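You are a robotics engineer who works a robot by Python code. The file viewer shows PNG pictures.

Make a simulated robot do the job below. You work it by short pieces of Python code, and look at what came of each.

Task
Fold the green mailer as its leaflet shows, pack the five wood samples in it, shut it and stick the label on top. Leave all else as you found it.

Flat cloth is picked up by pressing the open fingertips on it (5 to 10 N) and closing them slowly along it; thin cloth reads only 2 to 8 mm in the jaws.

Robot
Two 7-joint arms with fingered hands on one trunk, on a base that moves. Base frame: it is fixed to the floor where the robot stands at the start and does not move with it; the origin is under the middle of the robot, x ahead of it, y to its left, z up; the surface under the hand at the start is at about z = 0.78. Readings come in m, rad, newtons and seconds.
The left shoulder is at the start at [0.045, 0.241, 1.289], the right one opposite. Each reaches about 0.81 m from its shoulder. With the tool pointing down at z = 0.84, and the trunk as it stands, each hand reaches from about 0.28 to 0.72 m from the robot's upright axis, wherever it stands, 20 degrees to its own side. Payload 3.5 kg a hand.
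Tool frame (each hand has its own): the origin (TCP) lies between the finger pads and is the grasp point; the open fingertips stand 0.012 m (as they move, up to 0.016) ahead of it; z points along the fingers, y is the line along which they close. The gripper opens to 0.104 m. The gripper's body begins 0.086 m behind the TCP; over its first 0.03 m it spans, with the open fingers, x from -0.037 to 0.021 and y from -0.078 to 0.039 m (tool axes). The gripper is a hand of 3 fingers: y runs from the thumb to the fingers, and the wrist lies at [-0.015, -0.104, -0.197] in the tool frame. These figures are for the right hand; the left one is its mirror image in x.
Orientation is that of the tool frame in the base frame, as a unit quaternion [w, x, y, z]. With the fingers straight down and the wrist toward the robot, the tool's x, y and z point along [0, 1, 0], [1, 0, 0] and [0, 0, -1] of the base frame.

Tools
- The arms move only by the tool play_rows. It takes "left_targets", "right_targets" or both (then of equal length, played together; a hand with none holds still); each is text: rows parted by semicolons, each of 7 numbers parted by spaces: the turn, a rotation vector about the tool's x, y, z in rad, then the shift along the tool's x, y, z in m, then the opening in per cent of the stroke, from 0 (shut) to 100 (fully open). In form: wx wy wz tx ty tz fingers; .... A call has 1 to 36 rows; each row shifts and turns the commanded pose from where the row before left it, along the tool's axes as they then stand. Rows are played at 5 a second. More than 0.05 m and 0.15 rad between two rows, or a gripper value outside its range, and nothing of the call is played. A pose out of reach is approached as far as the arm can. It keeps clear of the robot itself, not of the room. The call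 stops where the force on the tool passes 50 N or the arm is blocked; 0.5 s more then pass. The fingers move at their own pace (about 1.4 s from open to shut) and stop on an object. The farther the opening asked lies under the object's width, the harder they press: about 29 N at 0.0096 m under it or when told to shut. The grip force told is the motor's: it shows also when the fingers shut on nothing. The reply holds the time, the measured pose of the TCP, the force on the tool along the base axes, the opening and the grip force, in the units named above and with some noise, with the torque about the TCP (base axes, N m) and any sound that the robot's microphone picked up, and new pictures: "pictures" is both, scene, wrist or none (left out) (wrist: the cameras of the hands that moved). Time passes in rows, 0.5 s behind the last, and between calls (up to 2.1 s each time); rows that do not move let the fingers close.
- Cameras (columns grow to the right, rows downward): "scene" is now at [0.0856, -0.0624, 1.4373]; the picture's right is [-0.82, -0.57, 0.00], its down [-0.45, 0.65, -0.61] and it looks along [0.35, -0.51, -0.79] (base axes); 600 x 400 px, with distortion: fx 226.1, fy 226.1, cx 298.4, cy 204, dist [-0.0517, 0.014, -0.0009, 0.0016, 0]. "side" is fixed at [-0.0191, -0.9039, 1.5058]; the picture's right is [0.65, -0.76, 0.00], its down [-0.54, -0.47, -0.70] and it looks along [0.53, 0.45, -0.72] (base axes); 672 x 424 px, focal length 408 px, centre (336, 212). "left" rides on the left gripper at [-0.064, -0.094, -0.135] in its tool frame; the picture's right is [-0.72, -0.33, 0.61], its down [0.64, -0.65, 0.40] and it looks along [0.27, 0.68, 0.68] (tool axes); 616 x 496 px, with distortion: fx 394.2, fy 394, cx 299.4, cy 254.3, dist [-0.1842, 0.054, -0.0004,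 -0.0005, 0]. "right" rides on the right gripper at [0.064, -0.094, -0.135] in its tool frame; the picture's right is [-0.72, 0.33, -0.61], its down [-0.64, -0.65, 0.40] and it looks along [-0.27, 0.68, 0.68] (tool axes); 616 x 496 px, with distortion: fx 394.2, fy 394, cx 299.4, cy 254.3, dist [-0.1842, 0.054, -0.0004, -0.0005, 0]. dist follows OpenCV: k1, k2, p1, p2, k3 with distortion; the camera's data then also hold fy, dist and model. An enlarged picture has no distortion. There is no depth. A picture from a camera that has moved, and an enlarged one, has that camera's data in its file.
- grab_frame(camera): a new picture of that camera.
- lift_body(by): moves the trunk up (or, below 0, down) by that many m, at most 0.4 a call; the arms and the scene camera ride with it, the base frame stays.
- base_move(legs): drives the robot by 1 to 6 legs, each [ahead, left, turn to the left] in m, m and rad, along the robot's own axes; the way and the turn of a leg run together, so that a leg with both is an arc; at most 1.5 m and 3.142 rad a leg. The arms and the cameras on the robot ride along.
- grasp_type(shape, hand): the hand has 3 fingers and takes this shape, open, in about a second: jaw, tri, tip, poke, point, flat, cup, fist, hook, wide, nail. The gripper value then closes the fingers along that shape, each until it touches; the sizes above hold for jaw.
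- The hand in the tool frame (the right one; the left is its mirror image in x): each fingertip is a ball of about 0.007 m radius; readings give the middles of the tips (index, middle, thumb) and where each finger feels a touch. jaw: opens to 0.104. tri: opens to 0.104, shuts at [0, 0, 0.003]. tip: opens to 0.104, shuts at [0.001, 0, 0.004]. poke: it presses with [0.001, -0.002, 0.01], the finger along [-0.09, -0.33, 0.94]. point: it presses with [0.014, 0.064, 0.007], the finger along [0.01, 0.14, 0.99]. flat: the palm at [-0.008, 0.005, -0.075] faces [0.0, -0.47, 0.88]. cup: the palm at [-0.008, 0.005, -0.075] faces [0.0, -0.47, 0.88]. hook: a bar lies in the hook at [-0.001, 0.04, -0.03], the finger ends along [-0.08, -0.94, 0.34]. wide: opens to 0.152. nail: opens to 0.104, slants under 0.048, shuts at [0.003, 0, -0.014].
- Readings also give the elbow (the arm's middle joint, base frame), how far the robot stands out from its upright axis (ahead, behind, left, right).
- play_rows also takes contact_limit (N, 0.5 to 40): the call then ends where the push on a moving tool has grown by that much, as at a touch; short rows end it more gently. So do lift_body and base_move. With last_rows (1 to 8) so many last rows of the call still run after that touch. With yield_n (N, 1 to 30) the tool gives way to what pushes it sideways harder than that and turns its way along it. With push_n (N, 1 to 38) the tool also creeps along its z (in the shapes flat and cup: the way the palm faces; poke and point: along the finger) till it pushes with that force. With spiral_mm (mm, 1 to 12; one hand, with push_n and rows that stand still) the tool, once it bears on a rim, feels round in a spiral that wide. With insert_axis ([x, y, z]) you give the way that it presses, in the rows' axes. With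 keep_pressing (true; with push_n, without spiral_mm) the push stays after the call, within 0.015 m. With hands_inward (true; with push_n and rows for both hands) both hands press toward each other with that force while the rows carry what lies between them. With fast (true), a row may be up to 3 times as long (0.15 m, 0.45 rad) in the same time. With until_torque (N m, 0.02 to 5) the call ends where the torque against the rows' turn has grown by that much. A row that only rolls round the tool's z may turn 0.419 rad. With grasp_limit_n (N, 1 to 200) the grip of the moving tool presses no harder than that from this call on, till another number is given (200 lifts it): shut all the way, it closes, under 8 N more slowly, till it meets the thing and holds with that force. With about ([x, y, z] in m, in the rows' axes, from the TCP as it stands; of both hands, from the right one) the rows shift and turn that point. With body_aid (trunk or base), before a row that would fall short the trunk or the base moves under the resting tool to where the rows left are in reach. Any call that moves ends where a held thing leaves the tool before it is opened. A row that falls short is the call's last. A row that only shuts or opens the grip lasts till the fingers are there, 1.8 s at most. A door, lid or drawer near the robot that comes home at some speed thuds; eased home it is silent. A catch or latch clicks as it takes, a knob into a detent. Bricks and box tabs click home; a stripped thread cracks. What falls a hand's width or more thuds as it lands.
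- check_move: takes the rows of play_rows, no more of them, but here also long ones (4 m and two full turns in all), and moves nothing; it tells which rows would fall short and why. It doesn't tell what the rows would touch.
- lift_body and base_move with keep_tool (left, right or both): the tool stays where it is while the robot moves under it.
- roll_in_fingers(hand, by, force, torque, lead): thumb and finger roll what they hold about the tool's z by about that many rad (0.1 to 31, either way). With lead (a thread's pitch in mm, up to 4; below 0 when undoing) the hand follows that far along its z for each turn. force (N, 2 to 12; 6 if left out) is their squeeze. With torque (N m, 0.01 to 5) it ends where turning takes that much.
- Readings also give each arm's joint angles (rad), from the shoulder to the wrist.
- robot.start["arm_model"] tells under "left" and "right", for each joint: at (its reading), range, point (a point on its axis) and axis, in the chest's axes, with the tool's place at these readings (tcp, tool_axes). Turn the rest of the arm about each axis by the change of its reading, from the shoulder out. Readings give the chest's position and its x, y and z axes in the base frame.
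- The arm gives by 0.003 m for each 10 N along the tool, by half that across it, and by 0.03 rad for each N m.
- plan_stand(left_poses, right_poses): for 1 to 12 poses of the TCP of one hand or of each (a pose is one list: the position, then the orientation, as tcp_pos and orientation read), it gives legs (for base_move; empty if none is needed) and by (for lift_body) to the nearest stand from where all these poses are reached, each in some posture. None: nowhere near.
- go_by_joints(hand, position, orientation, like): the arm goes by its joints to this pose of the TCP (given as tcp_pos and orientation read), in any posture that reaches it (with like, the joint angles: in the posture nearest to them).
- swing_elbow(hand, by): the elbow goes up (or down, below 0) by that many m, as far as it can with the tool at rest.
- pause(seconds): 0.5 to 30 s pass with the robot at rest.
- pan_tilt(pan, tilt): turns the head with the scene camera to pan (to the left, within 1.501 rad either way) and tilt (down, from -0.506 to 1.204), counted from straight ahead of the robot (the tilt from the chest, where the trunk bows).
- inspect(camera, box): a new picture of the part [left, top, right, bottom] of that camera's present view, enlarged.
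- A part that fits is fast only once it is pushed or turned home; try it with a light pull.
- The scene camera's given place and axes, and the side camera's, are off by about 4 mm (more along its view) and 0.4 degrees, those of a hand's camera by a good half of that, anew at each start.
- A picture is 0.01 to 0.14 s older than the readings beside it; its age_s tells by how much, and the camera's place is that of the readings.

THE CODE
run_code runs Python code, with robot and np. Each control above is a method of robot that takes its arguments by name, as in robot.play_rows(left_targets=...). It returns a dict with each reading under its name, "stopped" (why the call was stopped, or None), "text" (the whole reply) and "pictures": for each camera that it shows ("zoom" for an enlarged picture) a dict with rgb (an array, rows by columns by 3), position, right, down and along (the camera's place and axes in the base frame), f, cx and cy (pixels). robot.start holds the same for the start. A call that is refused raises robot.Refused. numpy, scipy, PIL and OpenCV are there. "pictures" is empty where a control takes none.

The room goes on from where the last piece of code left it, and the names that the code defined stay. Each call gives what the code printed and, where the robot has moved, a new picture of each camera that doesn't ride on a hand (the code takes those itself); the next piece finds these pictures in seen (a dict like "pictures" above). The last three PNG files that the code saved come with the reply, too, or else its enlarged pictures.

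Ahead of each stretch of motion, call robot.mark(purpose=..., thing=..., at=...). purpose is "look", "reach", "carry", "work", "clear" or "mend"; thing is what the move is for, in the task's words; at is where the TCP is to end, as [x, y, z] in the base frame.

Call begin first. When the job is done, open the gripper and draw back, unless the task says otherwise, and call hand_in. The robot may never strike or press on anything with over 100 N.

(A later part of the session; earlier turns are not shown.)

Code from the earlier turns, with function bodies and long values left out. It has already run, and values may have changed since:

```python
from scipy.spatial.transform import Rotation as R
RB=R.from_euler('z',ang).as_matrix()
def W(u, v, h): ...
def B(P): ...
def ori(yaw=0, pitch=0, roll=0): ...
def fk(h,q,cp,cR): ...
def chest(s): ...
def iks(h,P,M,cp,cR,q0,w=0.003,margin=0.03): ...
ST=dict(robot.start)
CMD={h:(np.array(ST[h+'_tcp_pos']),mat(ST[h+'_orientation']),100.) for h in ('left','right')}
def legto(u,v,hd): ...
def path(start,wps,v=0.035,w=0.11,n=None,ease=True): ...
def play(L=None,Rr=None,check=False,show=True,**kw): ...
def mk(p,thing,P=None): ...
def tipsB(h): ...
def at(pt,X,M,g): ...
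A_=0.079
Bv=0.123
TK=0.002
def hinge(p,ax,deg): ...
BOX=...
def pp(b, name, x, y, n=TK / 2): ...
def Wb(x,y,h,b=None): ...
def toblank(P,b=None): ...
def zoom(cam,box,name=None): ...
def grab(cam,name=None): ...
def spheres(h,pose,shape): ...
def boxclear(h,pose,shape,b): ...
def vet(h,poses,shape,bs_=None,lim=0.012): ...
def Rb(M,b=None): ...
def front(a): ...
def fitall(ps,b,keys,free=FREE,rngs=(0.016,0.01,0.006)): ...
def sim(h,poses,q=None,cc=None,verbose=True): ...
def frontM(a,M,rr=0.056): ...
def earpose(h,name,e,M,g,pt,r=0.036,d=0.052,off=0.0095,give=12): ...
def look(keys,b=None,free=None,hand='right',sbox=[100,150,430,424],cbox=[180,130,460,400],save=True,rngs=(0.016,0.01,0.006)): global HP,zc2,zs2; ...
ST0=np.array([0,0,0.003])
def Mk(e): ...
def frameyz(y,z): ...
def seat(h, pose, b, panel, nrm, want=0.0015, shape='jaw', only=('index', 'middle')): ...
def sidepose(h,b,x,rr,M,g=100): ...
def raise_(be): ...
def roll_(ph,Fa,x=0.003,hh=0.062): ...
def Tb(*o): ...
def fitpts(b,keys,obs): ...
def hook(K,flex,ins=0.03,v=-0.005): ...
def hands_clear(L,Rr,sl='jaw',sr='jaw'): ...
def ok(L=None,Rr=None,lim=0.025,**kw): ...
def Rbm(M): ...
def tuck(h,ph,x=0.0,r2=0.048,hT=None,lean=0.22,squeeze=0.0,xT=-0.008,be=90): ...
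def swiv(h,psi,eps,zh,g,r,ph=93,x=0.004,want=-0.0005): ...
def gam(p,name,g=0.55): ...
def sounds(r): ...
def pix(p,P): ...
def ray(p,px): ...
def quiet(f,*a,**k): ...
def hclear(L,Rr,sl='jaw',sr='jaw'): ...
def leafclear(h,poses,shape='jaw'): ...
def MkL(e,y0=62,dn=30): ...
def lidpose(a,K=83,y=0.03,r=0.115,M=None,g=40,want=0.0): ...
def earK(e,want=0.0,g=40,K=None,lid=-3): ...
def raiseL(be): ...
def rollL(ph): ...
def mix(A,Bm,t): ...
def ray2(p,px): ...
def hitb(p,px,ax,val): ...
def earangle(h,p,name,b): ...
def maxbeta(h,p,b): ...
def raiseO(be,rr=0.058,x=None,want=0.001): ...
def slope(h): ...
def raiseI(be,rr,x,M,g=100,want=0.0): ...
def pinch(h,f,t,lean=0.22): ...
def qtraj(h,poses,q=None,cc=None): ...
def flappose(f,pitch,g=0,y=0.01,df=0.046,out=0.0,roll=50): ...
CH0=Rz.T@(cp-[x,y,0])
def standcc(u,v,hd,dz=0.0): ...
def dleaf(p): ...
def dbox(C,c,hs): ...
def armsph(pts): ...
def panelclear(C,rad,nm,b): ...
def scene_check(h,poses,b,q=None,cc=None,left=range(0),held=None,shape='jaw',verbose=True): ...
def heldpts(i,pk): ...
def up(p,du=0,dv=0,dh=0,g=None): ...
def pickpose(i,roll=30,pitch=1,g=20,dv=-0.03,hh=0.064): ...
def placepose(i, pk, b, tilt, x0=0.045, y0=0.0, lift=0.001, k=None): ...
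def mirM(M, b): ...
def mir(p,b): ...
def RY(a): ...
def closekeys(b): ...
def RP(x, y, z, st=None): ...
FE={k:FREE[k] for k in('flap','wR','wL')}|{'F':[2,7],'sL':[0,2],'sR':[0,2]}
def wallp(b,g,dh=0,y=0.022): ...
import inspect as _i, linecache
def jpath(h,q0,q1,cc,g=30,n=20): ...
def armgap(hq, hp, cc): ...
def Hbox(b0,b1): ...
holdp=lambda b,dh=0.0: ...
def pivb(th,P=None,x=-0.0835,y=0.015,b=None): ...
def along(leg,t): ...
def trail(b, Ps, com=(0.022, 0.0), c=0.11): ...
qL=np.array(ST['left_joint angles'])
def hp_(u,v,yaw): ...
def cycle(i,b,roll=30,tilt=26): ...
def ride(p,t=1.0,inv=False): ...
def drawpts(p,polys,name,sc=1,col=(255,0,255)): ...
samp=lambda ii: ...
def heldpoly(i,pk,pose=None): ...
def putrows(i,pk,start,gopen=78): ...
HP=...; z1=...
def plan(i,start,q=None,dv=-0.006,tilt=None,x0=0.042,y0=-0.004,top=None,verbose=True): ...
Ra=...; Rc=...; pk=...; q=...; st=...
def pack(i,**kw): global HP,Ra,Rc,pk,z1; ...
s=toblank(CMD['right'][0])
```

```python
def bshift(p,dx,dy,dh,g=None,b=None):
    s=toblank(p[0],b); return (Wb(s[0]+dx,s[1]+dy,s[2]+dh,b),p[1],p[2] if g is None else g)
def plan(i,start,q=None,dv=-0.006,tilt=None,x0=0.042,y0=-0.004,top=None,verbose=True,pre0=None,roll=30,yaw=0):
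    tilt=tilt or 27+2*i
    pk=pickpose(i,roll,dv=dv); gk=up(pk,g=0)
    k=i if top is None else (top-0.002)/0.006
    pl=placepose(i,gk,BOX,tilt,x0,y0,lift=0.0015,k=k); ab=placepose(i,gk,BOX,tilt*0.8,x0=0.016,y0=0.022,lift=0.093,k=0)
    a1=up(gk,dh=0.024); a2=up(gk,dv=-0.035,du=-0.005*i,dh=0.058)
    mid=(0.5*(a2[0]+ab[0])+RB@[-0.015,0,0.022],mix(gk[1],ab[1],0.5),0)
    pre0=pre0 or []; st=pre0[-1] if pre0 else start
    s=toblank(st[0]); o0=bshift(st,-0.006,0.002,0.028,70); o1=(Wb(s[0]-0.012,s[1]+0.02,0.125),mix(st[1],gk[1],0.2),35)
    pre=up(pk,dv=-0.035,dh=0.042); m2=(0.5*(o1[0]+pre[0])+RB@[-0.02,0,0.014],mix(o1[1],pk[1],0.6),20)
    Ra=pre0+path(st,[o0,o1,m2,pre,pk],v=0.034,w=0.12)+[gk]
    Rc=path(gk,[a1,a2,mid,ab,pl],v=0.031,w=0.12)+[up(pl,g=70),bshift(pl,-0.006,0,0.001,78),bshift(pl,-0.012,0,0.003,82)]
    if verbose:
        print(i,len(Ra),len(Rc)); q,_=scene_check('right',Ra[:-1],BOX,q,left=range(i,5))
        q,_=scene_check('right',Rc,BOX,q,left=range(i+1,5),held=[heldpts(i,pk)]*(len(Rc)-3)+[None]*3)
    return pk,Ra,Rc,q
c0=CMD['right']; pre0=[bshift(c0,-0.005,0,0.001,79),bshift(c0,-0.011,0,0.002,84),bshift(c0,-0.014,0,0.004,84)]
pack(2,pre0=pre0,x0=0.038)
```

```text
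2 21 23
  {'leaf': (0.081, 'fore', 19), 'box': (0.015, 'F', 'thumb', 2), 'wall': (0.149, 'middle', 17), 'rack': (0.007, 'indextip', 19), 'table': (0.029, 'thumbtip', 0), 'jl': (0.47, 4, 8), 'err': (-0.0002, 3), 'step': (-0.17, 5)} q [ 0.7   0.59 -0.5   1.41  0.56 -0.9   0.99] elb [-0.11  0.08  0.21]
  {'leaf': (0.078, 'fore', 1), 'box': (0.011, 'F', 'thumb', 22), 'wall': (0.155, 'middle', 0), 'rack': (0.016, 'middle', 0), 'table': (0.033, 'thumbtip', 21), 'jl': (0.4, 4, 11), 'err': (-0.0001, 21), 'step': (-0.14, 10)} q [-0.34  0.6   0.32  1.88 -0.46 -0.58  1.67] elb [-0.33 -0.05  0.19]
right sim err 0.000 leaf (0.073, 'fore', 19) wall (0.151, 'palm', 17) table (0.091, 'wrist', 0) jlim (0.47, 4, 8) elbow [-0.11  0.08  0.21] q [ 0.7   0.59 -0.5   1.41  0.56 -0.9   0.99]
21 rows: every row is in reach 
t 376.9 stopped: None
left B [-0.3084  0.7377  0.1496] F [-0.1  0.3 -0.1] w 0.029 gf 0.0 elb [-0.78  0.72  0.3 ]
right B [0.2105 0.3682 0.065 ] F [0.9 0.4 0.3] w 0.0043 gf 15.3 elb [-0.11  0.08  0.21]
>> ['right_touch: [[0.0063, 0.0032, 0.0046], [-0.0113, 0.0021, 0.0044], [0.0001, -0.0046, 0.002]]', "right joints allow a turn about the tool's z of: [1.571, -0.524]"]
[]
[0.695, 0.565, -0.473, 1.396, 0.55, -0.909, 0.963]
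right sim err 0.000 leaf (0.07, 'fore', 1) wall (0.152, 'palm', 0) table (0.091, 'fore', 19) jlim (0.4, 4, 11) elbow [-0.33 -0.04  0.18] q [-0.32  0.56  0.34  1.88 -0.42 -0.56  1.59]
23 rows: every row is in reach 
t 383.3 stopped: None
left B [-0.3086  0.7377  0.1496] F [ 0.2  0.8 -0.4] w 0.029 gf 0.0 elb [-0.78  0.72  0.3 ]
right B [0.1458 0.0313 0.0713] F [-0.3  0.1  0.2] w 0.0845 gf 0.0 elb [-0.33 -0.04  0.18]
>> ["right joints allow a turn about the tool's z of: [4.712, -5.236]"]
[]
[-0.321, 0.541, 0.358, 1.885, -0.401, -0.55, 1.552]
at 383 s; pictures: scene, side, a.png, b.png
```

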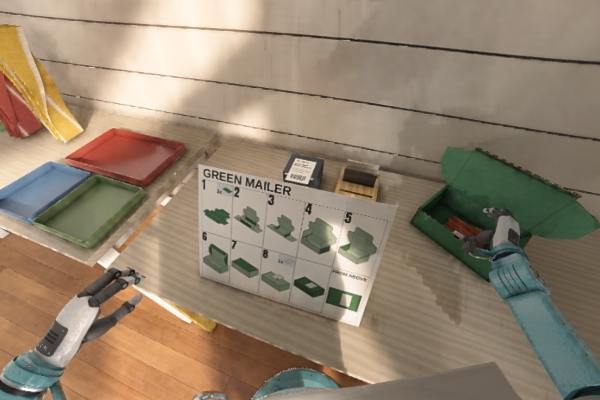

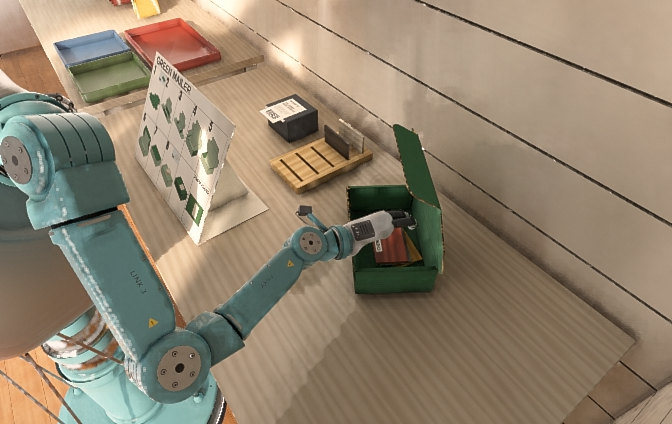

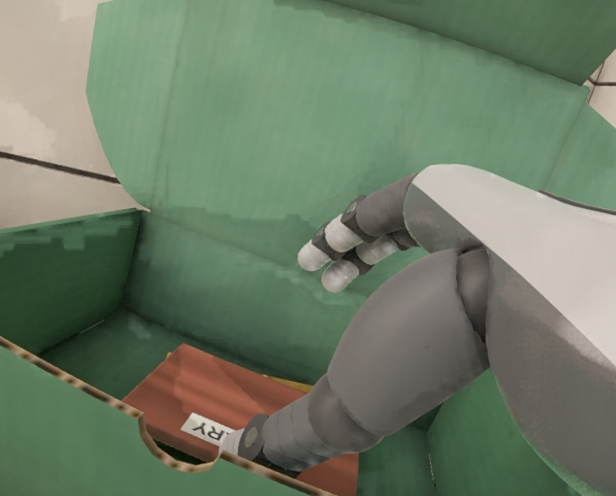

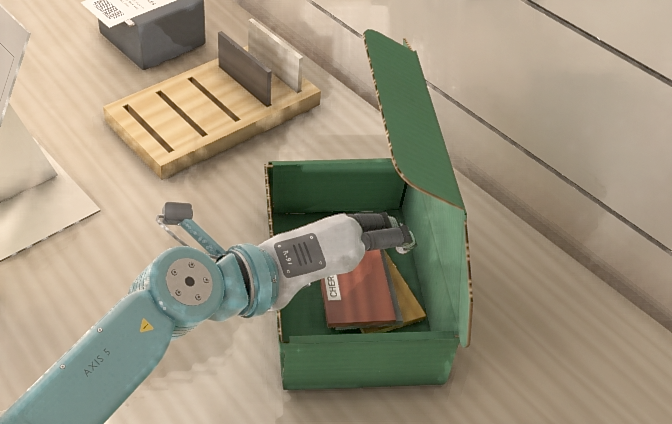

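```python
for px in[(329,323),(396,319)]: print('red',hitb(z1,px,2,0.020).round(3))
print('grey',hitb(z1,(404,320),2,0.014).round(3)); print('red hand',hitb(HP,(184,343),2,0.020).round(3))
for dv4,roll in[(-0.006,30),(-0.015,30),(-0.012,24),(-0.012,36)]:
    print(dv4,roll); pk,Ra,Rc,q=plan(3,CMD['right'],x0=0.037); plan(4,Rc[-1],q,dv=dv4,x0=0.036,roll=roll)
```

```text
red [-0.027 -0.058  0.02 ]
red [ 0.042 -0.056  0.02 ]
grey [ 0.051 -0.054  0.014]
red hand [0.045 0.05  0.02 ]
-0.006 30
3 18 23
  {'leaf': (0.093, 'fore', 16), 'box': (0.014, 'F', 'thumb', 0), 'wall': (0.099, 'middle', 14), 'rack': (0.007, 'indextip', 16), 'table': (0.041, 'thumbtip', 0), 'jl': (0.47, 4, 3), 'err': (-0.0001, 0), 'step': (-0.22, 7)} q [ 0.9   0.56 -0.63  1.09  0.72 -0.77  0.86] elb [-0.08  0.1   0.24]
  {'leaf': (0.094, 'fore', 0), 'box': (0.01, 'F', 'thumb', 22), 'wall': (0.104, 'middle', 0), 'rack': (0.015, 'middle', 0), 'table': (0.037, 'thumbtip', 21), 'jl': (0.41, 4, 13), 'err': (-0.0001, 13), 'step': (-0.22, 12)} q [-0.43  0.83  0.16  1.89 -0.65 -0.73  2.07] elb [-0.3  -0.09  0.23]
4 19 23
  {'leaf': (0.07, 'fore', 17), 'box': (0.012, 'F', 'thumb', 0), 'wall': (0.048, 'middle', 15), 'rack': (0.007, 'indextip', 17), 'table': (0.045, 'thumbtip', 0), 'jl': (0.46, 4, 3), 'err': (-0.0002, 7), 'step': (-0.37, 6)} q [ 1.14  0.44 -0.77  0.6   1.02 -0.62  0.54] elb [-0.05  0.16  0.29]
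  {'leaf': (0.073, 'fore', 0), 'box': (0.009, 'F', 'thumb', 22), 'wall': (0.054, 'middle', 0), 'rack': (0.032, 'middletip', 0), 'table': (0.041, 'thumbtip', 21), 'jl': (0.28, 7, 16), 'err': (-0.0001, 0), 'step': (-0.24, 12)} q [-0.09  1.42 -0.66  1.91 -0.65 -1.17  2.72] elb [-0.19 -0.12  0.35]
-0.015 30
3 18 23
  {'leaf': (0.093, 'fore', 16), 'box': (0.014, 'F', 'thumb', 0), 'wall': (0.099, 'middle', 14), 'rack': (0.007, 'indextip', 16), 'table': (0.041, 'thumbtip', 0), 'jl': (0.47, 4, 3), 'err': (-0.0001, 0), 'step': (-0.22, 7)} q [ 0.9   0.56 -0.63  1.09  0.72 -0.77  0.86] elb [-0.08  0.1   0.24]
  {'leaf': (0.094, 'fore', 0), 'box': (0.01, 'F', 'thumb', 22), 'wall': (0.104, 'middle', 0), 'rack': (0.015, 'middle', 0), 'table': (0.037, 'thumbtip', 21), 'jl': (0.41, 4, 13), 'err': (-0.0001, 13), 'step': (-0.22, 12)} q [-0.43  0.83  0.16  1.89 -0.65 -0.73  2.07] elb [-0.3  -0.09  0.23]
4 19 23
  {'leaf': (0.078, 'fore', 17), 'box': (0.012, 'F', 'thumb', 0), 'wall': (0.048, 'middle', 15), 'rack': (0.007, 'indextip', 17), 'table': (0.045, 'thumbtip', 0), 'jl': (0.46, 4, 3), 'err': (-0.0002, 17), 'step': (-0.36, 6)} q [ 1.13  0.47 -0.77  0.63  1.03 -0.62  0.54] elb [-0.05  0.15  0.28]
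  {'leaf': (0.081, 'fore', 0), 'box': (0.009, 'F', 'thumb', 22), 'wall': (0.054, 'middle', 0), 'rack': (0.032, 'middletip', 0), 'table': (0.041, 'thumbtip', 21), 'jl': (0.22, 7, 17), 'err': (-0.0001, 0), 'step': (-0.26, 12)} q [-0.09  1.45 -0.7   1.91 -0.66 -1.18  2.77] elb [-0.19 -0.12  0.36]
-0.012 24
3 18 23
  {'leaf': (0.093, 'fore', 16), 'box': (0.014, 'F', 'thumb', 0), 'wall': (0.099, 'middle', 14), 'rack': (0.007, 'indextip', 16), 'table': (0.041, 'thumbtip', 0), 'jl': (0.47, 4, 3), 'err': (-0.0001, 0), 'step': (-0.22, 7)} q [ 0.9   0.56 -0.63  1.09  0.72 -0.77  0.86] elb [-0.08  0.1   0.24]
  {'leaf': (0.094, 'fore', 0), 'box': (0.01, 'F', 'thumb', 22), 'wall': (0.104, 'middle', 0), 'rack': (0.015, 'middle', 0), 'table': (0.037, 'thumbtip', 21), 'jl': (0.41, 4, 13), 'err': (-0.0001, 13), 'step': (-0.22, 12)} q [-0.43  0.83  0.16  1.89 -0.65 -0.73  2.07] elb [-0.3  -0.09  0.23]
4 19 23
  {'leaf': (0.065, 'fore', 17), 'box': (0.012, 'F', 'thumb', 0), 'wall': (0.048, 'middle', 15), 'rack': (0.007, 'indextip', 17), 'table': (0.045, 'thumbtip', 0), 'jl': (0.46, 4, 3), 'err': (-0.0002, 17), 'step': (-0.39, 6)} q [ 1.15  0.43 -0.75  0.62  0.85 -0.69  0.61] elb [-0.05  0.16  0.29]
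  {'leaf': (0.068, 'fore', 0), 'box': (0.008, 'F', 'thumb', 22), 'wall': (0.054, 'middle', 0), 'rack': (0.033, 'middletip', 0), 'table': (0.041, 'thumbtip', 21), 'jl': (0.39, 4, 14), 'err': (-0.0001, 0), 'step': (-0.22, 13)} q [-0.06  1.41 -0.66  1.95 -0.54 -1.23  2.57] elb [-0.19 -0.11  0.35]
-0.012 36
3 18 23
  {'leaf': (0.093, 'fore', 16), 'box': (0.014, 'F', 'thumb', 0), 'wall': (0.099, 'middle', 14), 'rack': (0.007, 'indextip', 16), 'table': (0.041, 'thumbtip', 0), 'jl': (0.47, 4, 3), 'err': (-0.0001, 0), 'step': (-0.22, 7)} q [ 0.9   0.56 -0.63  1.09  0.72 -0.77  0.86] elb [-0.08  0.1   0.24]
  {'leaf': (0.094, 'fore', 0), 'box': (0.01, 'F', 'thumb', 22), 'wall': (0.104, 'middle', 0), 'rack': (0.015, 'middle', 0), 'table': (0.037, 'thumbtip', 21), 'jl': (0.41, 4, 13), 'err': (-0.0001, 13), 'step': (-0.22, 12)} q [-0.43  0.83  0.16  1.89 -0.65 -0.73  2.07] elb [-0.3  -0.09  0.23]
4 19 23
  {'leaf': (0.082, 'fore', 17), 'box': (0.012, 'F', 'thumb', 0), 'wall': (0.048, 'middle', 15), 'rack': (0.007, 'indextip', 17), 'table': (0.045, 'thumbtip', 0), 'jl': (0.47, 4, 3), 'err': (-0.0001, 5), 'step': (-0.33, 6)} q [ 1.12  0.48 -0.8   0.59  1.26 -0.55  0.41] elb [-0.05  0.14  0.28]
  {'leaf': (0.086, 'fore', 0), 'box': (0.009, 'F', 'thumb', 22), 'wall': (0.054, 'middle', 0), 'rack': (0.031, 'middletip', 0), 'table': (0.04, 'thumbtip', 21), 'jl': (0.05, 7, 16), 'err': (-0.0002, 0), 'step': (-0.29, 12)} q [-0.11  1.45 -0.72  1.86 -0.78 -1.14  2.93] elb [-0.19 -0.12  0.36]
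at 383 s; pictures: none, as the robot has not moved
```

```python
pack(3,x0=0.039,tilt=29)
for px in[]: pass
```

```text
3 18 23
  {'leaf': (0.093, 'fore', 16), 'box': (0.014, 'F', 'thumb', 0), 'wall': (0.099, 'middle', 14), 'rack': (0.007, 'indextip', 16), 'table': (0.041, 'thumbtip', 0), 'jl': (0.47, 4, 3), 'err': (-0.0001, 0), 'step': (-0.22, 7)} q [ 0.9   0.56 -0.63  1.09  0.72 -0.77  0.86] elb [-0.08  0.1   0.24]
  {'leaf': (0.094, 'fore', 0), 'box': (0.018, 'F', 'thumb', 22), 'wall': (0.104, 'middle', 0), 'rack': (0.015, 'middle', 0), 'table': (0.042, 'thumbtip', 21), 'jl': (0.42, 4, 13), 'err': (-0.0001, 11), 'step': (-0.24, 12)} q [-0.43  0.88  0.19  1.9  -0.49 -0.72  2.02] elb [-0.29 -0.1   0.24]
right sim err 0.000 leaf (0.086, 'fore', 16) wall (0.101, 'palm', 14) table (0.1, 'fore', 0) jlim (0.47, 4, 3) elbow [-0.08  0.1   0.24] q [ 0.9   0.56 -0.63  1.09  0.72 -0.77  0.86]
18 rows: every row is in reach 
t 388.4 stopped: None
left B [-0.3084  0.7377  0.1496] F [-0.2 -0.8  0. ] w 0.029 gf 0.0 elb [-0.78  0.72  0.3 ]
right B [0.2609 0.3688 0.065 ] F [-0.3 -0.2 -0.1] w 0.0051 gf 15.1 elb [-0.08  0.11  0.24]
>> ['right_touch: [[0.0055, 0.0027, 0.0035], [-0.0111, 0.0027, 0.0031], [0.0001, -0.0035, 0.0017]]', "right joints allow a turn about the tool's z of: [1.047, -0.349]"]
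[]
[0.885, 0.538, -0.581, 1.089, 0.691, -0.791, 0.836]
right sim err 0.000 leaf (0.085, 'fore', 0) wall (0.102, 'palm', 0) table (0.102, 'wrist', 19) jlim (0.42, 4, 13) elbow [-0.31 -0.08  0.22] q [-0.4   0.76  0.26  1.9  -0.44 -0.66  1.83]
23 rows: every row is in reach 
t 395.0 stopped: None
left B [-0.3084  0.7377  0.1496] F [0.2 0.6 0.5] w 0.029 gf 0.1 elb [-0.78  0.72  0.3 ]
right B [0.1456 0.0319 0.0786] F [-0.1 -0.8 -0.2] w 0.0864 gf 0.1 elb [-0.31 -0.08  0.21]
>> ["right joints allow a turn about the tool's z of: [4.712, -5.236]"]
[]
[-0.394, 0.735, 0.276, 1.913, -0.429, -0.661, 1.799]
at 395 s; pictures: scene, side, a.png, b.png
```

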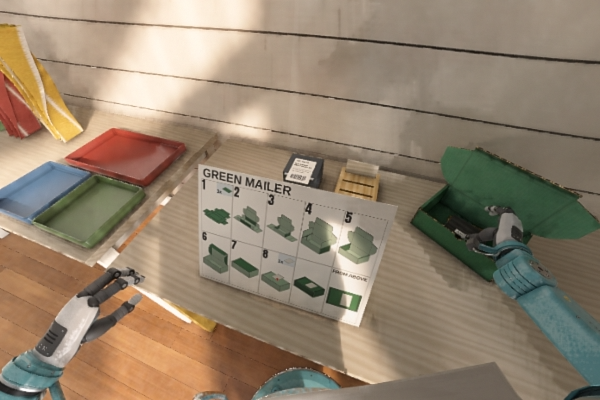

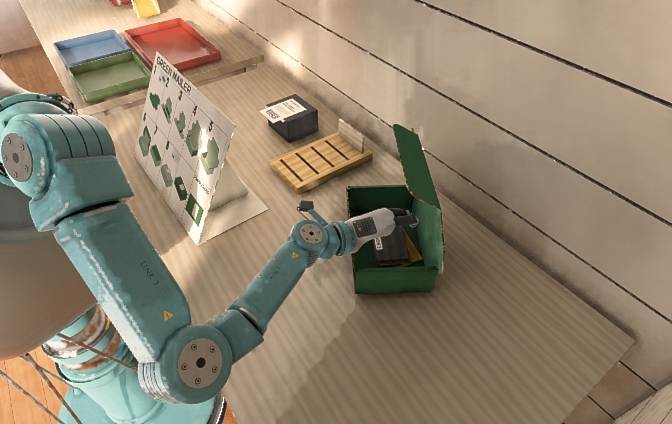

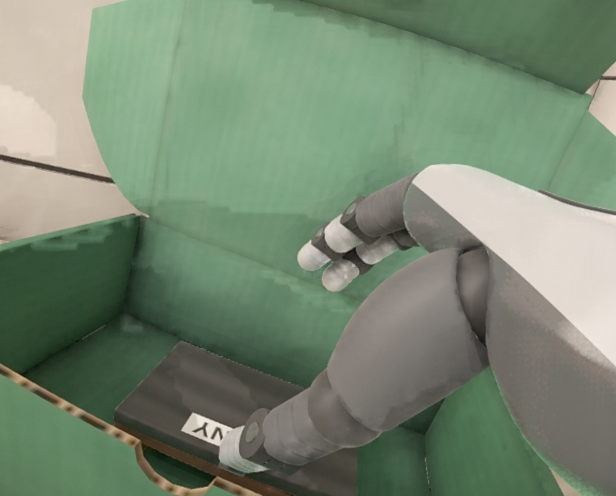

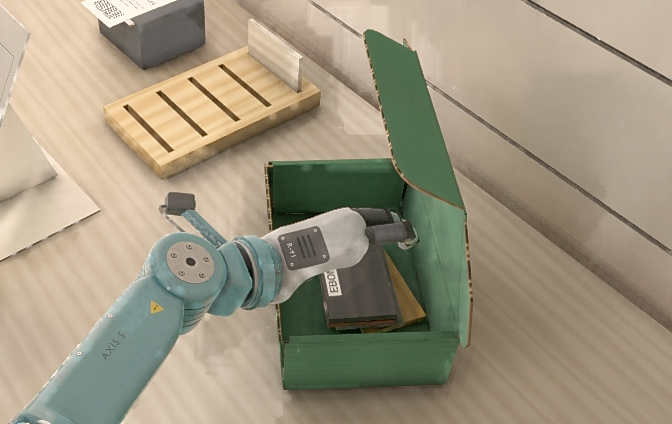

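```python
for px in[(329,318),(397,314)]: print('dark',hitb(z1,px,2,0.026).round(3))
pack(4,x0=0.038,tilt=28,dv=-0.010,roll=28)
```

```text
dark [-0.027 -0.057  0.026]
dark [ 0.042 -0.055  0.026]
4 19 23
  {'leaf': (0.072, 'fore', 17), 'box': (0.021, 'F', 'thumb', 0), 'wall': (0.048, 'middle', 15), 'rack': (0.007, 'indextip', 17), 'table': (0.05, 'thumbtip', 0), 'jl': (0.47, 4, 3), 'err': (-0.0002, 0), 'step': (-0.29, 7)} q [ 1.13  0.44 -0.72  0.64  0.92 -0.66  0.58] elb [-0.05  0.15  0.28]
  {'leaf': (0.074, 'fore', 0), 'box': (0.018, 'iL', 'held', 13), 'wall': (0.054, 'middle', 0), 'rack': (0.032, 'middletip', 0), 'table': (0.049, 'thumbtip', 21), 'jl': (0.28, 7, 16), 'err': (-0.0002, 19), 'step': (-0.31, 13)} q [-0.11  1.52 -0.61  1.94 -0.46 -1.08  2.71] elb [-0.18 -0.12  0.38]
right sim err 0.000 leaf (0.074, 'fore', 17) wall (0.05, 'palm', 15) table (0.112, 'wrist', 0) jlim (0.47, 4, 3) elbow [-0.05  0.15  0.28] q [ 1.13  0.44 -0.72  0.64  0.92 -0.66  0.58]
19 rows: every row is in reach 
t 400.4 stopped: None
left B [-0.3085  0.7376  0.1496] F [ 0.4 -0.3  0.1] w 0.029 gf 0.0 elb [-0.78  0.72  0.3 ]
right B [0.3093 0.3637 0.0671] F [-0.3 -0.3 -0.3] w 0.0013 gf 15.1 elb [-0.05  0.16  0.28]
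>> ['right_touch: [[0.0059, 0.0022, 0.0045], [-0.0108, 0.0016, 0.004], [0.0014, -0.0046, 0.0027]]', "right joints allow a turn about the tool's z of: [0.524, -0.175]"]
[]
[1.107, 0.44, -0.654, 0.665, 0.866, -0.682, 0.571]
right sim err 0.000 leaf (0.074, 'fore', 0) wall (0.052, 'palm', 0) table (0.114, 'wrist', 19) jlim (0.41, 4, 14) elbow [-0.27 -0.12  0.27] q [-0.49  1.01  0.16  1.95 -0.44 -0.83  2.1 ]
23 rows: every row is in reach 
t 406.6 stopped: None
left B [-0.3085  0.7377  0.1496] F [0.3 0.3 0.3] w 0.029 gf 0.0 elb [-0.78  0.72  0.3 ]
right B [0.1453 0.0274 0.0839] F [ 0.1  0.5 -0.6] w 0.0855 gf 0.0 elb [-0.18 -0.11  0.38]
>> ["right joints allow a turn about the tool's z of: [2.443, -3.665]"]
[]
[-0.147, 1.517, -0.578, 1.939, -0.461, -1.075, 2.712]
at 407 s; pictures: scene, side, a.png, b.png
```

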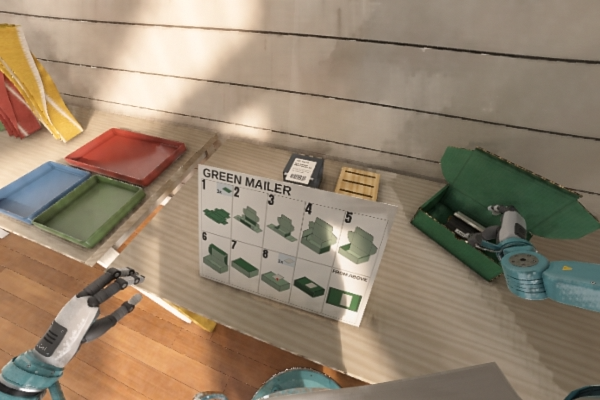

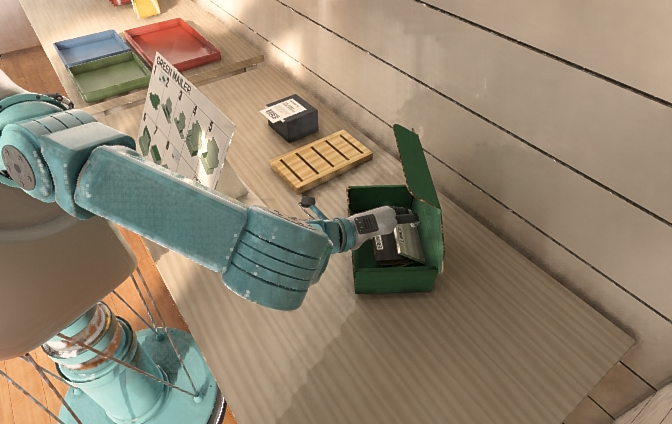

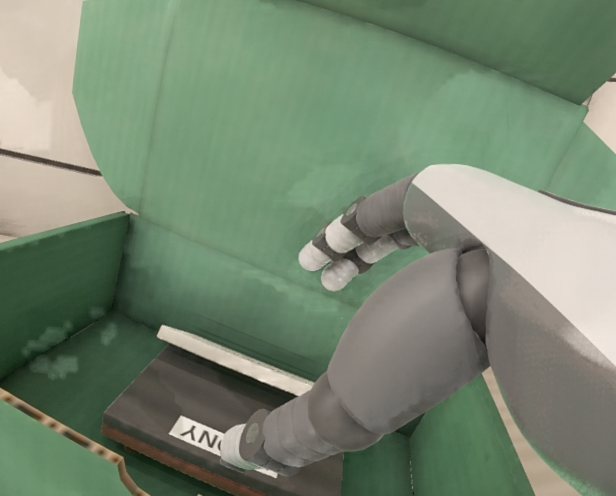

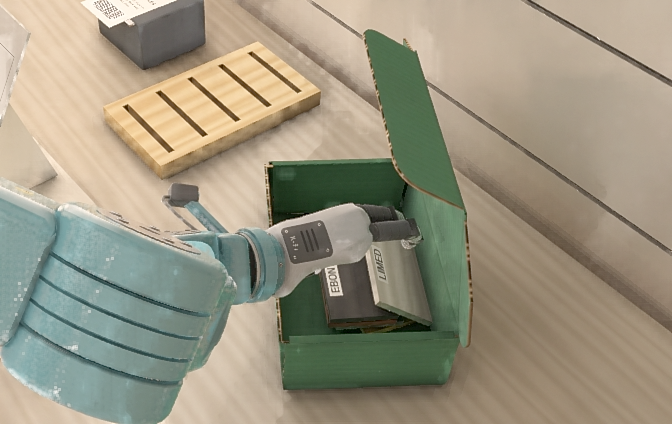

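```python
print('pale top corner',Tb((HP,159,333),(z1,362,223)) if False else '', [hitb(z1,(372,303),2,h).round(3) for h in(0.035,0.045,0.055)],[hitb(HP,(162,326),2,h).round(3) for h in(0.035,0.045,0.055)])
print(A_,Bv,TK); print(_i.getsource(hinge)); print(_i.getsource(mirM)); print(ST0)
Z0=dict(BOX,u=0,v=0,th=0)
print('hinge',pp(Z0,'lid',0.155,0).round(4),'wall top',pp(Z0,'pL',0,0.199,0).round(4),pp(Z0,'pL',0,0.206,0).round(4),'inner',pp(Z0,'iL',0,0.22,0).round(4),'front top',pp(Z0,'F',-0.155,0.05,TK).round(4))
def rot(ax,a): ax=np.array(ax,float); return R.from_rotvec(ax/np.linalg.norm(ax)*np.radians(a)).as_matrix()
def lidb(b,al,w=None,fl=None):
    o=dict(b,lid=180-b['K']-al)
    if w is not None: o.update(wL=w,wR=w)
    if fl is not None: o['flap']=fl
    return o
def es(al): a=np.radians(al); return np.array([-np.cos(a),0,np.sin(a)])
def ed(al): a=np.radians(al); return np.array([-np.sin(a),0,-np.cos(a)])
EY=np.array([0,1.,0])
def itip(g): return np.array([-0.006,0.007+0.052*g/100,0.0035])
def fr(y,z):
    y=np.array(y,float); y/=np.linalg.norm(y); z=np.array(z,float); z=z-y*(z@y); z/=np.linalg.norm(z); return np.array([np.cross(y,z),y,z]).T
def wingpose(b,al,w,s,d,Mb,g,off=0.007,inn=0.0):
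    # left hand, index tip on the outer face of the left wing; Mb in box axes
    z0=lidb(dict(b,u=0,v=0,th=0),al,w); X=pp(z0,'wL',0.155+s,0.113+d,-off)-inn*EY
    return at(itip(g),Wb(*X,b),Rb(RB@Mb,b),g)
def handM(al0,psi,dl,rho=0): return rot(EY,rho)@rot(es(al0),psi)@fr(-ed(al0),-np.cos(np.radians(dl))*EY-np.sin(np.radians(dl))*es(al0))
def thumbM(al,ds,dd,dy,dl):
    y=-(ds*es(al)+dd*ed(al)+dy*EY); y/=np.linalg.norm(y); hz=np.array([y[1],-y[0],0]); hz/=np.linalg.norm(hz); dn=np.cross(y,hz); dn*=-np.sign(dn[2])
    return fr(y,np.cos(np.radians(dl))*hz+np.sin(np.radians(dl))*dn)
def closeplan(b,dl=35,s=0.123,d0=0.035,al0=None,w0=0):
    al0=al0 or 180-b['K']-b['lid']; K=[]
    def add(nm,al,w,d,Mb,g,fl=None,**k): K.append((nm,wingpose(b,al,w,s,d,Mb,g,**k),lidb(b,al,w,fl)))
    add('pinch',al0,w0,d0,handM(al0,w0,dl),0,off=0.0055)
    for w,psi in((22,30),(50,48),(75,56)): add('f%d'%w,al0,w,d0-0.007*np.radians(w-psi),handM(al0,psi,dl),0,off=0.0055)
    for w,psi,g in((86,44,22),(100,18,45),(104,-5,50)): add('o%d'%w,al0,w,d0-0.007*np.radians(w-psi),handM(al0,psi,dl),g)
    d1=d0-0.007*np.radians(109)
    for al,rho in((62,14),(44,30),(27,44)): add('l%d'%al,al,104,d1,handM(al0,-5,dl,rho),50)
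    add('t0',27,104,d1,thumbM(27,0.061,-0.016,-0.022,dl),50)
    add('t1',27,104,d1+0.002,thumbM(27,0.053,0.012,-0.039,dl),50,fl=70)
    add('t2',27,104,d1+0.003,thumbM(27,0.036,0.022,-0.052,dl+5),50,fl=94)
    add('t3',21,104,d1+0.003,thumbM(21,0.036,0.018,-0.053,dl+8),50,fl=94)
    return K
bC=dict(BOX,u=-0.18,v=0.03,th=0)
for nm,p,bb in closeplan(bC):
    bc=boxclear('left',p,'jaw',bb); C,rad,n_=spheres('left',p,'jaw'); g_=lambda k: toblank(W(*C[n_.index(k)]),bC).round(3)
    print(nm,{k:v for k,v in bc.items() if v[0]<0.009},'wrist',g_('wrist'),'cam',g_('cam'),'thumb',g_('thumbtip'),'idx',g_('indextip'))
```

```text
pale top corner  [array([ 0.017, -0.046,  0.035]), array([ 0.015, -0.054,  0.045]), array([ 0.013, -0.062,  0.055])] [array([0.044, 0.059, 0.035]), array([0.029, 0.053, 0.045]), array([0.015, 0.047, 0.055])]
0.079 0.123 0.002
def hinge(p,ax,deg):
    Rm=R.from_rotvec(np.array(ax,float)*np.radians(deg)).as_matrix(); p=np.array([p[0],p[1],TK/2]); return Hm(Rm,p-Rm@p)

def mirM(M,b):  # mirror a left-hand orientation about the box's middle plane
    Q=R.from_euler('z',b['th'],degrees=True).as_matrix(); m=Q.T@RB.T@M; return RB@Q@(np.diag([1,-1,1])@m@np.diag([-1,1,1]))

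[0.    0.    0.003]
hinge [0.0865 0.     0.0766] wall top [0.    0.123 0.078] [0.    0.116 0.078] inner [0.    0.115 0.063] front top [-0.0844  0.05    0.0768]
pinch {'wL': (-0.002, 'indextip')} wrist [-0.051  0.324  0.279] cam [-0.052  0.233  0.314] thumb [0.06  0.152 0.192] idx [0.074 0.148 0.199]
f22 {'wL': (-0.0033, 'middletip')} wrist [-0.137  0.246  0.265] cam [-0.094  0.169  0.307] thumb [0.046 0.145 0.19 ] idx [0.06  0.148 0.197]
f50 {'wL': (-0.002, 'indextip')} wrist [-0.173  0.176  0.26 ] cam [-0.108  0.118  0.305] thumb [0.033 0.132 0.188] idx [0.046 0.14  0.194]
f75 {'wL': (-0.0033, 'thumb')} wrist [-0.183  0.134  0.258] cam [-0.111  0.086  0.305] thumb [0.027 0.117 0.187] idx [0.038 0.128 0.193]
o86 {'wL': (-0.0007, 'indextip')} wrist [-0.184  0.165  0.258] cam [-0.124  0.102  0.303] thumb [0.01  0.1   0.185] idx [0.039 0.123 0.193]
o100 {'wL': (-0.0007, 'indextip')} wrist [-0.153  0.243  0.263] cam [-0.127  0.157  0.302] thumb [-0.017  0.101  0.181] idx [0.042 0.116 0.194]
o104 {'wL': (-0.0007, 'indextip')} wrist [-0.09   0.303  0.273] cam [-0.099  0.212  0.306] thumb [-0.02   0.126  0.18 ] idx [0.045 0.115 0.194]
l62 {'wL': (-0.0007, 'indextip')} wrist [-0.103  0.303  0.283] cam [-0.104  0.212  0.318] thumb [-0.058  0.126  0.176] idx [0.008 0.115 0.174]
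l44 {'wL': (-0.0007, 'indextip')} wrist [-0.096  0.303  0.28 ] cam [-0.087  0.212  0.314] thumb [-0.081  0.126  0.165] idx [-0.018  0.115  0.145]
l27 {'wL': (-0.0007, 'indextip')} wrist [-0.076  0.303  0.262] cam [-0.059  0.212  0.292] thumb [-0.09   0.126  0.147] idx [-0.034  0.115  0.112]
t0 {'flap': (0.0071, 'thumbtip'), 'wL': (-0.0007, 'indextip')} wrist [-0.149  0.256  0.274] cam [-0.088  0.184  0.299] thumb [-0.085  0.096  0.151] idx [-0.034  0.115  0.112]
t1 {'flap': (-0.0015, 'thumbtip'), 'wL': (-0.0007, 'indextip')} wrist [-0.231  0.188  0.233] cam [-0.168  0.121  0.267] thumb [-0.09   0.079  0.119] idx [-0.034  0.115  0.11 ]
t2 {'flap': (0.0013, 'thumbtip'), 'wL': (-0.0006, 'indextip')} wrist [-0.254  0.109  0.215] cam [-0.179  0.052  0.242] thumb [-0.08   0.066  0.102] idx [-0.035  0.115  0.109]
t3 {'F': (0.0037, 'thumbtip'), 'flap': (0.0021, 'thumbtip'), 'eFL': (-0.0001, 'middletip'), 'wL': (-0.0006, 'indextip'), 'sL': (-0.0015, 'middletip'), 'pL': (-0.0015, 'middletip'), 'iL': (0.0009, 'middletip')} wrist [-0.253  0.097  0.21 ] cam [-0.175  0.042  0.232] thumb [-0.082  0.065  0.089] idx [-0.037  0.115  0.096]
at 407 s; pictures: none, as the robot has not moved
```

```python
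def closeplan(b,dl=38,s=0.124,d0=0.034,al0=None,w0=0,G=44):
    al0=al0 or 180-b['K']-b['lid']; K=[]
    def add(nm,al,w,d,Mb,g,fl=None,**k): K.append((nm,wingpose(b,al,w,s,d,Mb,g,**k),lidb(b,al,w,fl)))
    add('pinch',al0,w0,d0,handM(al0,w0,dl),0,off=0.0055)
    for w,psi in((22,30),(50,48),(75,56)): add('f%d'%w,al0,w,d0-0.007*np.radians(w-psi),handM(al0,psi,dl),0,off=0.0055)
    for w,psi,g in((86,44,22),(100,18,G),(104,-3,G)): add('o%d'%w,al0,w,d0-0.007*np.radians(w-psi),handM(al0,psi,dl),g)
    d1=d0-0.007*np.radians(107)
    for al,rho in((62,15),(44,32),(28,47)): add('l%d'%al,al,104,d1,handM(al0,-3,dl,rho),G)
    add('t0',28,104,d1,thumbM(28,0.054,-0.018,-0.021,dl),G)
    add('t1',28,104,d1+0.002,thumbM(28,0.049,0.010,-0.034,dl),G,fl=70)
    add('t2',28,104,d1+0.003,thumbM(28,0.034,0.024,-0.044,dl+5),G,fl=94)
    add('t3',22,104,d1+0.003,thumbM(22,0.034,0.021,-0.046,dl+10),G,fl=94)
    return K
def dense(ps,v=0.03,w=0.15): return [ps[0]]+path(ps[0],ps[1:],v=v,w=w,ease=False)
print(CH0,chest(ST)[0])
for bu,bv in[(-0.18,0.03)]:
  bC=dict(BOX,u=bu,v=bv,th=0); KL=[k[1] for k in closeplan(bC)]; DL=dense(KL); DR=[mir(p,bC) for p in DL]
  for dz in(0,0.09,0.18):
    for D in(0.42,0.48,0.54,0.60):
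        cc=standcc(bu-D,bv,0,dz); out=[]
        for h,X in(('left',DL),('right',DR)):
            q,e,_=iks(h,X[0][0],X[0][1],*cc,np.array([0.3,0.4,-0.2,1.9,0.5,-0.5,0.0])); q0=q.copy()
            q,o=scene_check(h,X,None,q,cc,verbose=False)
            if h=='left': out+=[q0.round(1),q.round(1),o['jl'],o['err'],o['step'],'leaf',o['leaf'],'tab',o['table'][0]]
            else: out+=['wall',o['wall']]
        print(dz,D,*out)
```

```text
[ 0.04540843 -0.0014745   1.2004    ] [-0.0047 -0.1597  1.1995]
0 0.42 [ 0.3  0.4  0.   2.1  1.  -1.1  0.5] [-0.2  0.3 -0.8  2.4 -0.9 -1.4  1.8] (0.03, 2, 7) (-0.0227, 26) (-0.33, 27) leaf (0.042, 'palmtip', 0) tab 0.081 wall (0.022, 'fore', 26)
0 0.48 [ 0.4  0.4 -0.1  1.9  1.  -1.1  0.5] [-0.   0.2 -0.7  2.3 -0.7 -1.3  1.7] (0.06, 2, 7) (-0.0001, 2) (-0.27, 6) leaf (0.042, 'palmtip', 0) tab 0.081 wall (0.073, 'fore', 17)
0 0.54 [ 0.6  0.4 -0.1  1.6  1.1 -1.1  0.4] [ 0.2  0.2 -0.7  2.1 -0.6 -1.4  1.8] (0.12, 2, 7) (-0.0001, 1) (-0.27, 6) leaf (0.042, 'palmtip', 0) tab 0.081 wall (0.08, 'fore', 17)
0 0.6 [ 0.8  0.3 -0.2  1.2  1.2 -1.   0.2] [ 0.4  0.3 -0.8  1.9 -0.4 -1.4  1.9] (0.18, 2, 7) (-0.0001, 0) (-0.27, 6) leaf (0.042, 'palmtip', 0) tab 0.081 wall (0.088, 'fore', 16)
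0.09 0.42 [ 0.1  0.4 -0.1  1.8  1.1 -0.9  0.3] [-0.2  0.3 -0.8  2.1 -0.9 -1.1  2. ] (0.03, 2, 6) (-0.0001, 2) (-0.29, 6) leaf (0.042, 'palmtip', 0) tab 0.081 wall (-0.012, 'fore', 16)
0.09 0.48 [ 0.4  0.4 -0.2  1.6  1.2 -0.8  0.2] [ 0.   0.3 -0.8  2.  -0.8 -1.2  2.1] (0.03, 2, 6) (-0.0002, 14) (-0.31, 13) leaf (0.042, 'palmtip', 0) tab 0.081 wall (0.011, 'fore', 16)
0.09 0.54 [ 0.6  0.4 -0.3  1.3  1.3 -0.8  0.1] [ 0.2  0.3 -0.9  1.8 -0.6 -1.2  2.1] (0.03, 2, 7) (-0.0002, 1) (-0.37, 13) leaf (0.042, 'palmtip', 0) tab 0.081 wall (0.037, 'fore', 16)
0.09 0.6 [ 0.8  0.3 -0.3  0.8  1.4 -0.8 -0.2] [ 0.4  0.3 -0.9  1.6 -0.5 -1.2  2.2] (0.03, 2, 7) (-0.0002, 0) (-0.43, 13) leaf (0.042, 'palmtip', 0) tab 0.081 wall (0.058, 'fore', 24)
0.18 0.42 [ 0.2  0.5 -0.3  1.5  1.4 -0.6 -0.1] [ 0.   0.4 -1.1  1.7 -0.9 -1.2  2.5] (0.03, 2, 6) (-0.0002, 4) (-0.5, 7) leaf (0.042, 'palmtip', 0) tab 0.081 wall (-0.008, 'fore', 16)
0.18 0.48 [ 0.4  0.4 -0.4  1.2  1.5 -0.6 -0.2] [ 0.3  0.4 -1.3  1.6 -0.7 -1.2  2.6] (0.03, 2, 6) (-0.0002, 5) (-0.47, 7) leaf (0.042, 'palmtip', 0) tab 0.081 wall (0.02, 'fore', 15)
0.18 0.54 [ 0.6  0.3 -0.4  0.7  1.7 -0.7 -0.5] [ 0.6  0.4 -1.5  1.4 -0.5 -1.2  2.7] (0.03, 2, 6) (-0.0002, 3) (-0.55, 3) leaf (0.042, 'palmtip', 0) tab 0.081 wall (0.054, 'fore', 25)
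0.18 0.6 [ 0.9  0.2 -0.3  0.4  1.7 -0.7 -0.7] [ 0.6  0.3 -1.4  1.1 -0.5 -1.   2.7] (0.03, 2, 6) (-0.0403, 0) (-0.72, 7) leaf (0.042, 'palmtip', 0) tab 0.081 wall (0.089, 'fore', 25)
at 407 s; pictures: none, as the robot has not moved
```

```python
b2=fitall([zoom('side',[230,90,530,330]),grab('right')],BOX,('u','v','th','lid','flap'),free=FE,rngs=(0.008,0.005,0.004))
BOX.update({k:float(b2[k]) for k in('u','v','th','lid','flap')})
c0=CMD['right']; s=toblank(c0[0]); print(s)
def wallq(b,g,dh=0,y=-0.03,yaw=0,roll=14,pitch=4):
    x=pp(dict(b,u=0,v=0,th=0),'F',-(A_+0.055+dh),y)[0]; return at(ST0,Wb(x,y,0.055+dh,b),Rb(ori(yaw,pitch,roll),b),g)
wq=lambda g,dh=0: wallq(BOX,g,dh,yaw=6,roll=20,pitch=6)
o0=bshift(c0,-0.008,0,0.035,65); o1=(Wb(-0.06,-0.022,0.118),mix(c0[1],wq(0)[1],0.75),34)
Ra=path(c0,[o0,o1,wq(26,0.038),wq(22)],v=0.024,w=0.11)+[wq(0)]
vet('right',Ra[:-1],'jaw'); q1_,o=scene_check('right',Ra,None); print(len(Ra))
def swing(h,q,pose,cc,hel):
    # posture with the elbow at about that height
    q=q.copy()
    for _ in range(200):
        p,m,pts,axs=fk(h,q,*cc); e=B(pts[3])[2]-hel
        if abs(e)<0.004: break
        J=np.vstack([np.cross(axs,p-pts).T,axs.T]); nv=np.linalg.svd(J)[2][-1]; de=(B(fk(h,q+1e-3*nv,*cc)[2][3])[2]-B(pts[3])[2])
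        q,_,_=iks(h,pose[0],pose[1],*cc,q-0.03*np.sign(e)*np.sign(de)*nv)
    return q
MS=(-0.495,0.015,0); legM=legto(MS[0],MS[1],0); print(legM)
for hel in(None,0.25,0.19):
    q=q1_ if hel is None else swing('right',q1_,Ra[-1],chest(ST),hel); print('elbow',hel,q.round(2))
    for t in np.linspace(0,1,13):
        cc=standcc(*along(legM,t)); q,o=scene_check('right',[Ra[-1]],BOX,q,cc,verbose=False); pts=fk('right',q,*cc)[2]
        p2,m2,_,_=fk('left',qL,*cc); _,o2=scene_check('left',[(p2,m2,30)],BOX,qL,cc,verbose=False)
        if round(t*12)%3==0: print('  ',np.round(along(legM,t),2),q.round(2),B(pts[3]).round(2),o['jl'],o['wall'],o['table'][0],'| left',B(p2).round(2),o2['leaf'],o2['box'])
```

```text
{'u': 0.157, 'v': 0.0397, 'th': -33.7877, 'lid': 17.5239, 'flap': 39.172} n 54 rms mm 1.11
[-0.00271564 -0.01630005  0.08411168]
 vet right {'F': (0.0088, 'indextip', 9)}
  {'leaf': (0.152, 'cam', 6), 'box': (9,), 'wall': (0.213, 'indextip', 0), 'rack': (0.23, 'thumbtip', 10), 'table': (0.044, 'middletip', 11), 'jl': (0.21, 7, 3), 'err': (-0.0002, 0), 'step': (-0.11, 3)} q [-0.25  1.76 -0.55  2.14 -0.05 -0.88  2.68] elb [-0.16 -0.11  0.45]
12
[-0.07287620818445813, -0.31169431400716263, -0.45312879051524585]
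elbow None [-0.25  1.76 -0.55  2.14 -0.05 -0.88  2.68]
   [-0.49  0.33 25.96] [-0.26  1.73 -0.5   2.13 -0.02 -0.88  2.62] [-0.17 -0.11  0.44] (0.38, 7, 0) (0.303, 'index', 0) 0.044 | left [-0.31  0.73  0.15] (0.166, 'middletip', 0) (0.698, 'F', 'indextip', 0)
   [-0.48  0.25 19.47] [ 0.12  1.04 -0.44  2.16  0.1  -1.25  1.79] [-0.23 -0.19  0.25] (0.36, 4, 0) (0.245, 'fore', 0) 0.044 | left [-0.26  0.63  0.15] (0.115, 'middletip', 0) (0.584, 'F', 'indextip', 0)
   [-0.48  0.17 12.98] [ 0.44  0.64 -0.69  2.04 -0.04 -1.45  1.61] [-0.23 -0.19  0.18] (0.48, 4, 0) (0.243, 'fore', 0) 0.044 | left [-0.21  0.52  0.15] (0.075, 'middletip', 0) (0.477, 'F', 'indextip', 0)
   [-0.48  0.09  6.49] [ 0.64  0.29 -0.88  1.77 -0.15 -1.49  1.56] [-0.22 -0.19  0.17] (0.52, 6, 0) (0.245, 'fore', 0) 0.044 | left [-0.18  0.41  0.15] (0.046, 'middletip', 0) (0.384, 'F', 'indextip', 0)
   [-0.49  0.01  0.  ] [ 0.79 -0.07 -0.99  1.37 -0.21 -1.4   1.58] [-0.23 -0.18  0.19] (0.33, 2, 0) (0.203, 'upper', 0) 0.044 | left [-0.16  0.29  0.15] (0.028, 'middletip', 0) (0.306, 'F', 'indextip', 0)
elbow 0.25 [ 1.95  1.74 -2.54  2.14  0.08 -0.89  2.23]
   [-0.49  0.33 25.96] [ 1.94  1.7  -2.54  2.13  0.08 -0.89  2.26] [-0.21 -0.14  0.39] (0.03, 3, 0) (0.295, 'fore', 0) 0.044 | left [-0.31  0.73  0.15] (0.166, 'middletip', 0) (0.698, 'F', 'indextip', 0)
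   [-0.48  0.25 19.47] [ 1.82  1.15 -2.49  2.16  0.16 -1.14  2.6 ] [-0.12 -0.16  0.41] (0.07, 3, 0) (0.27, 'fore', 0) 0.044 | left [-0.26  0.63  0.15] (0.115, 'middletip', 0) (0.584, 'F', 'indextip', 0)
   [-0.48  0.17 12.98] [ 1.73  0.71 -2.32  2.04  0.35 -1.26  2.67] [-0.08 -0.17  0.4 ] (0.24, 3, 0) (0.26, 'fore', 0) 0.044 | left [-0.21  0.52  0.15] (0.075, 'middletip', 0) (0.477, 'F', 'indextip', 0)
   [-0.48  0.09  6.49] [ 1.66  0.33 -2.18  1.77  0.52 -1.28  2.61] [-0.09 -0.18  0.39] (0.38, 3, 0) (0.248, 'fore', 0) 0.044 | left [-0.18  0.41  0.15] (0.046, 'middletip', 0) (0.384, 'F', 'indextip', 0)
   [-0.49  0.01  0.  ] [ 1.58 -0.05 -2.09  1.37  0.65 -1.2   2.45] [-0.13 -0.19  0.37] (0.36, 2, 0) (0.203, 'upper', 0) 0.044 | left [-0.16  0.29  0.15] (0.028, 'middletip', 0) (0.306, 'F', 'indextip', 0)
elbow 0.19 [ 1.95  1.74 -2.54  2.14  0.08 -0.89  2.23]
   [-0.49  0.33 25.96] [ 1.94  1.7  -2.54  2.13  0.08 -0.89  2.26] [-0.21 -0.14  0.39] (0.03, 3, 0) (0.295, 'fore', 0) 0.044 | left [-0.31  0.73  0.15] (0.166, 'middletip', 0) (0.698, 'F', 'indextip', 0)
   [-0.48  0.25 19.47] [ 1.82  1.15 -2.49  2.16  0.16 -1.14  2.6 ] [-0.12 -0.16  0.41] (0.07, 3, 0) (0.27, 'fore', 0) 0.044 | left [-0.26  0.63  0.15] (0.115, 'middletip', 0) (0.584, 'F', 'indextip', 0)
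   [-0.48  0.17 12.98] [ 1.73  0.71 -2.32  2.04  0.35 -1.26  2.67] [-0.08 -0.17  0.4 ] (0.24, 3, 0) (0.26, 'fore', 0) 0.044 | left [-0.21  0.52  0.15] (0.075, 'middletip', 0) (0.477, 'F', 'indextip', 0)
   [-0.48  0.09  6.49] [ 1.66  0.33 -2.18  1.77  0.52 -1.28  2.61] [-0.09 -0.18  0.39] (0.38, 3, 0) (0.248, 'fore', 0) 0.044 | left [-0.18  0.41  0.15] (0.046, 'middletip', 0) (0.384, 'F', 'indextip', 0)
   [-0.49  0.01  0.  ] [ 1.58 -0.05 -2.09  1.37  0.65 -1.2   2.45] [-0.13 -0.19  0.37] (0.36, 2, 0) (0.203, 'upper', 0) 0.044 | left [-0.16  0.29  0.15] (0.028, 'middletip', 0) (0.306, 'F', 'indextip', 0)
at 407 s; pictures: 651_zoom.png
```

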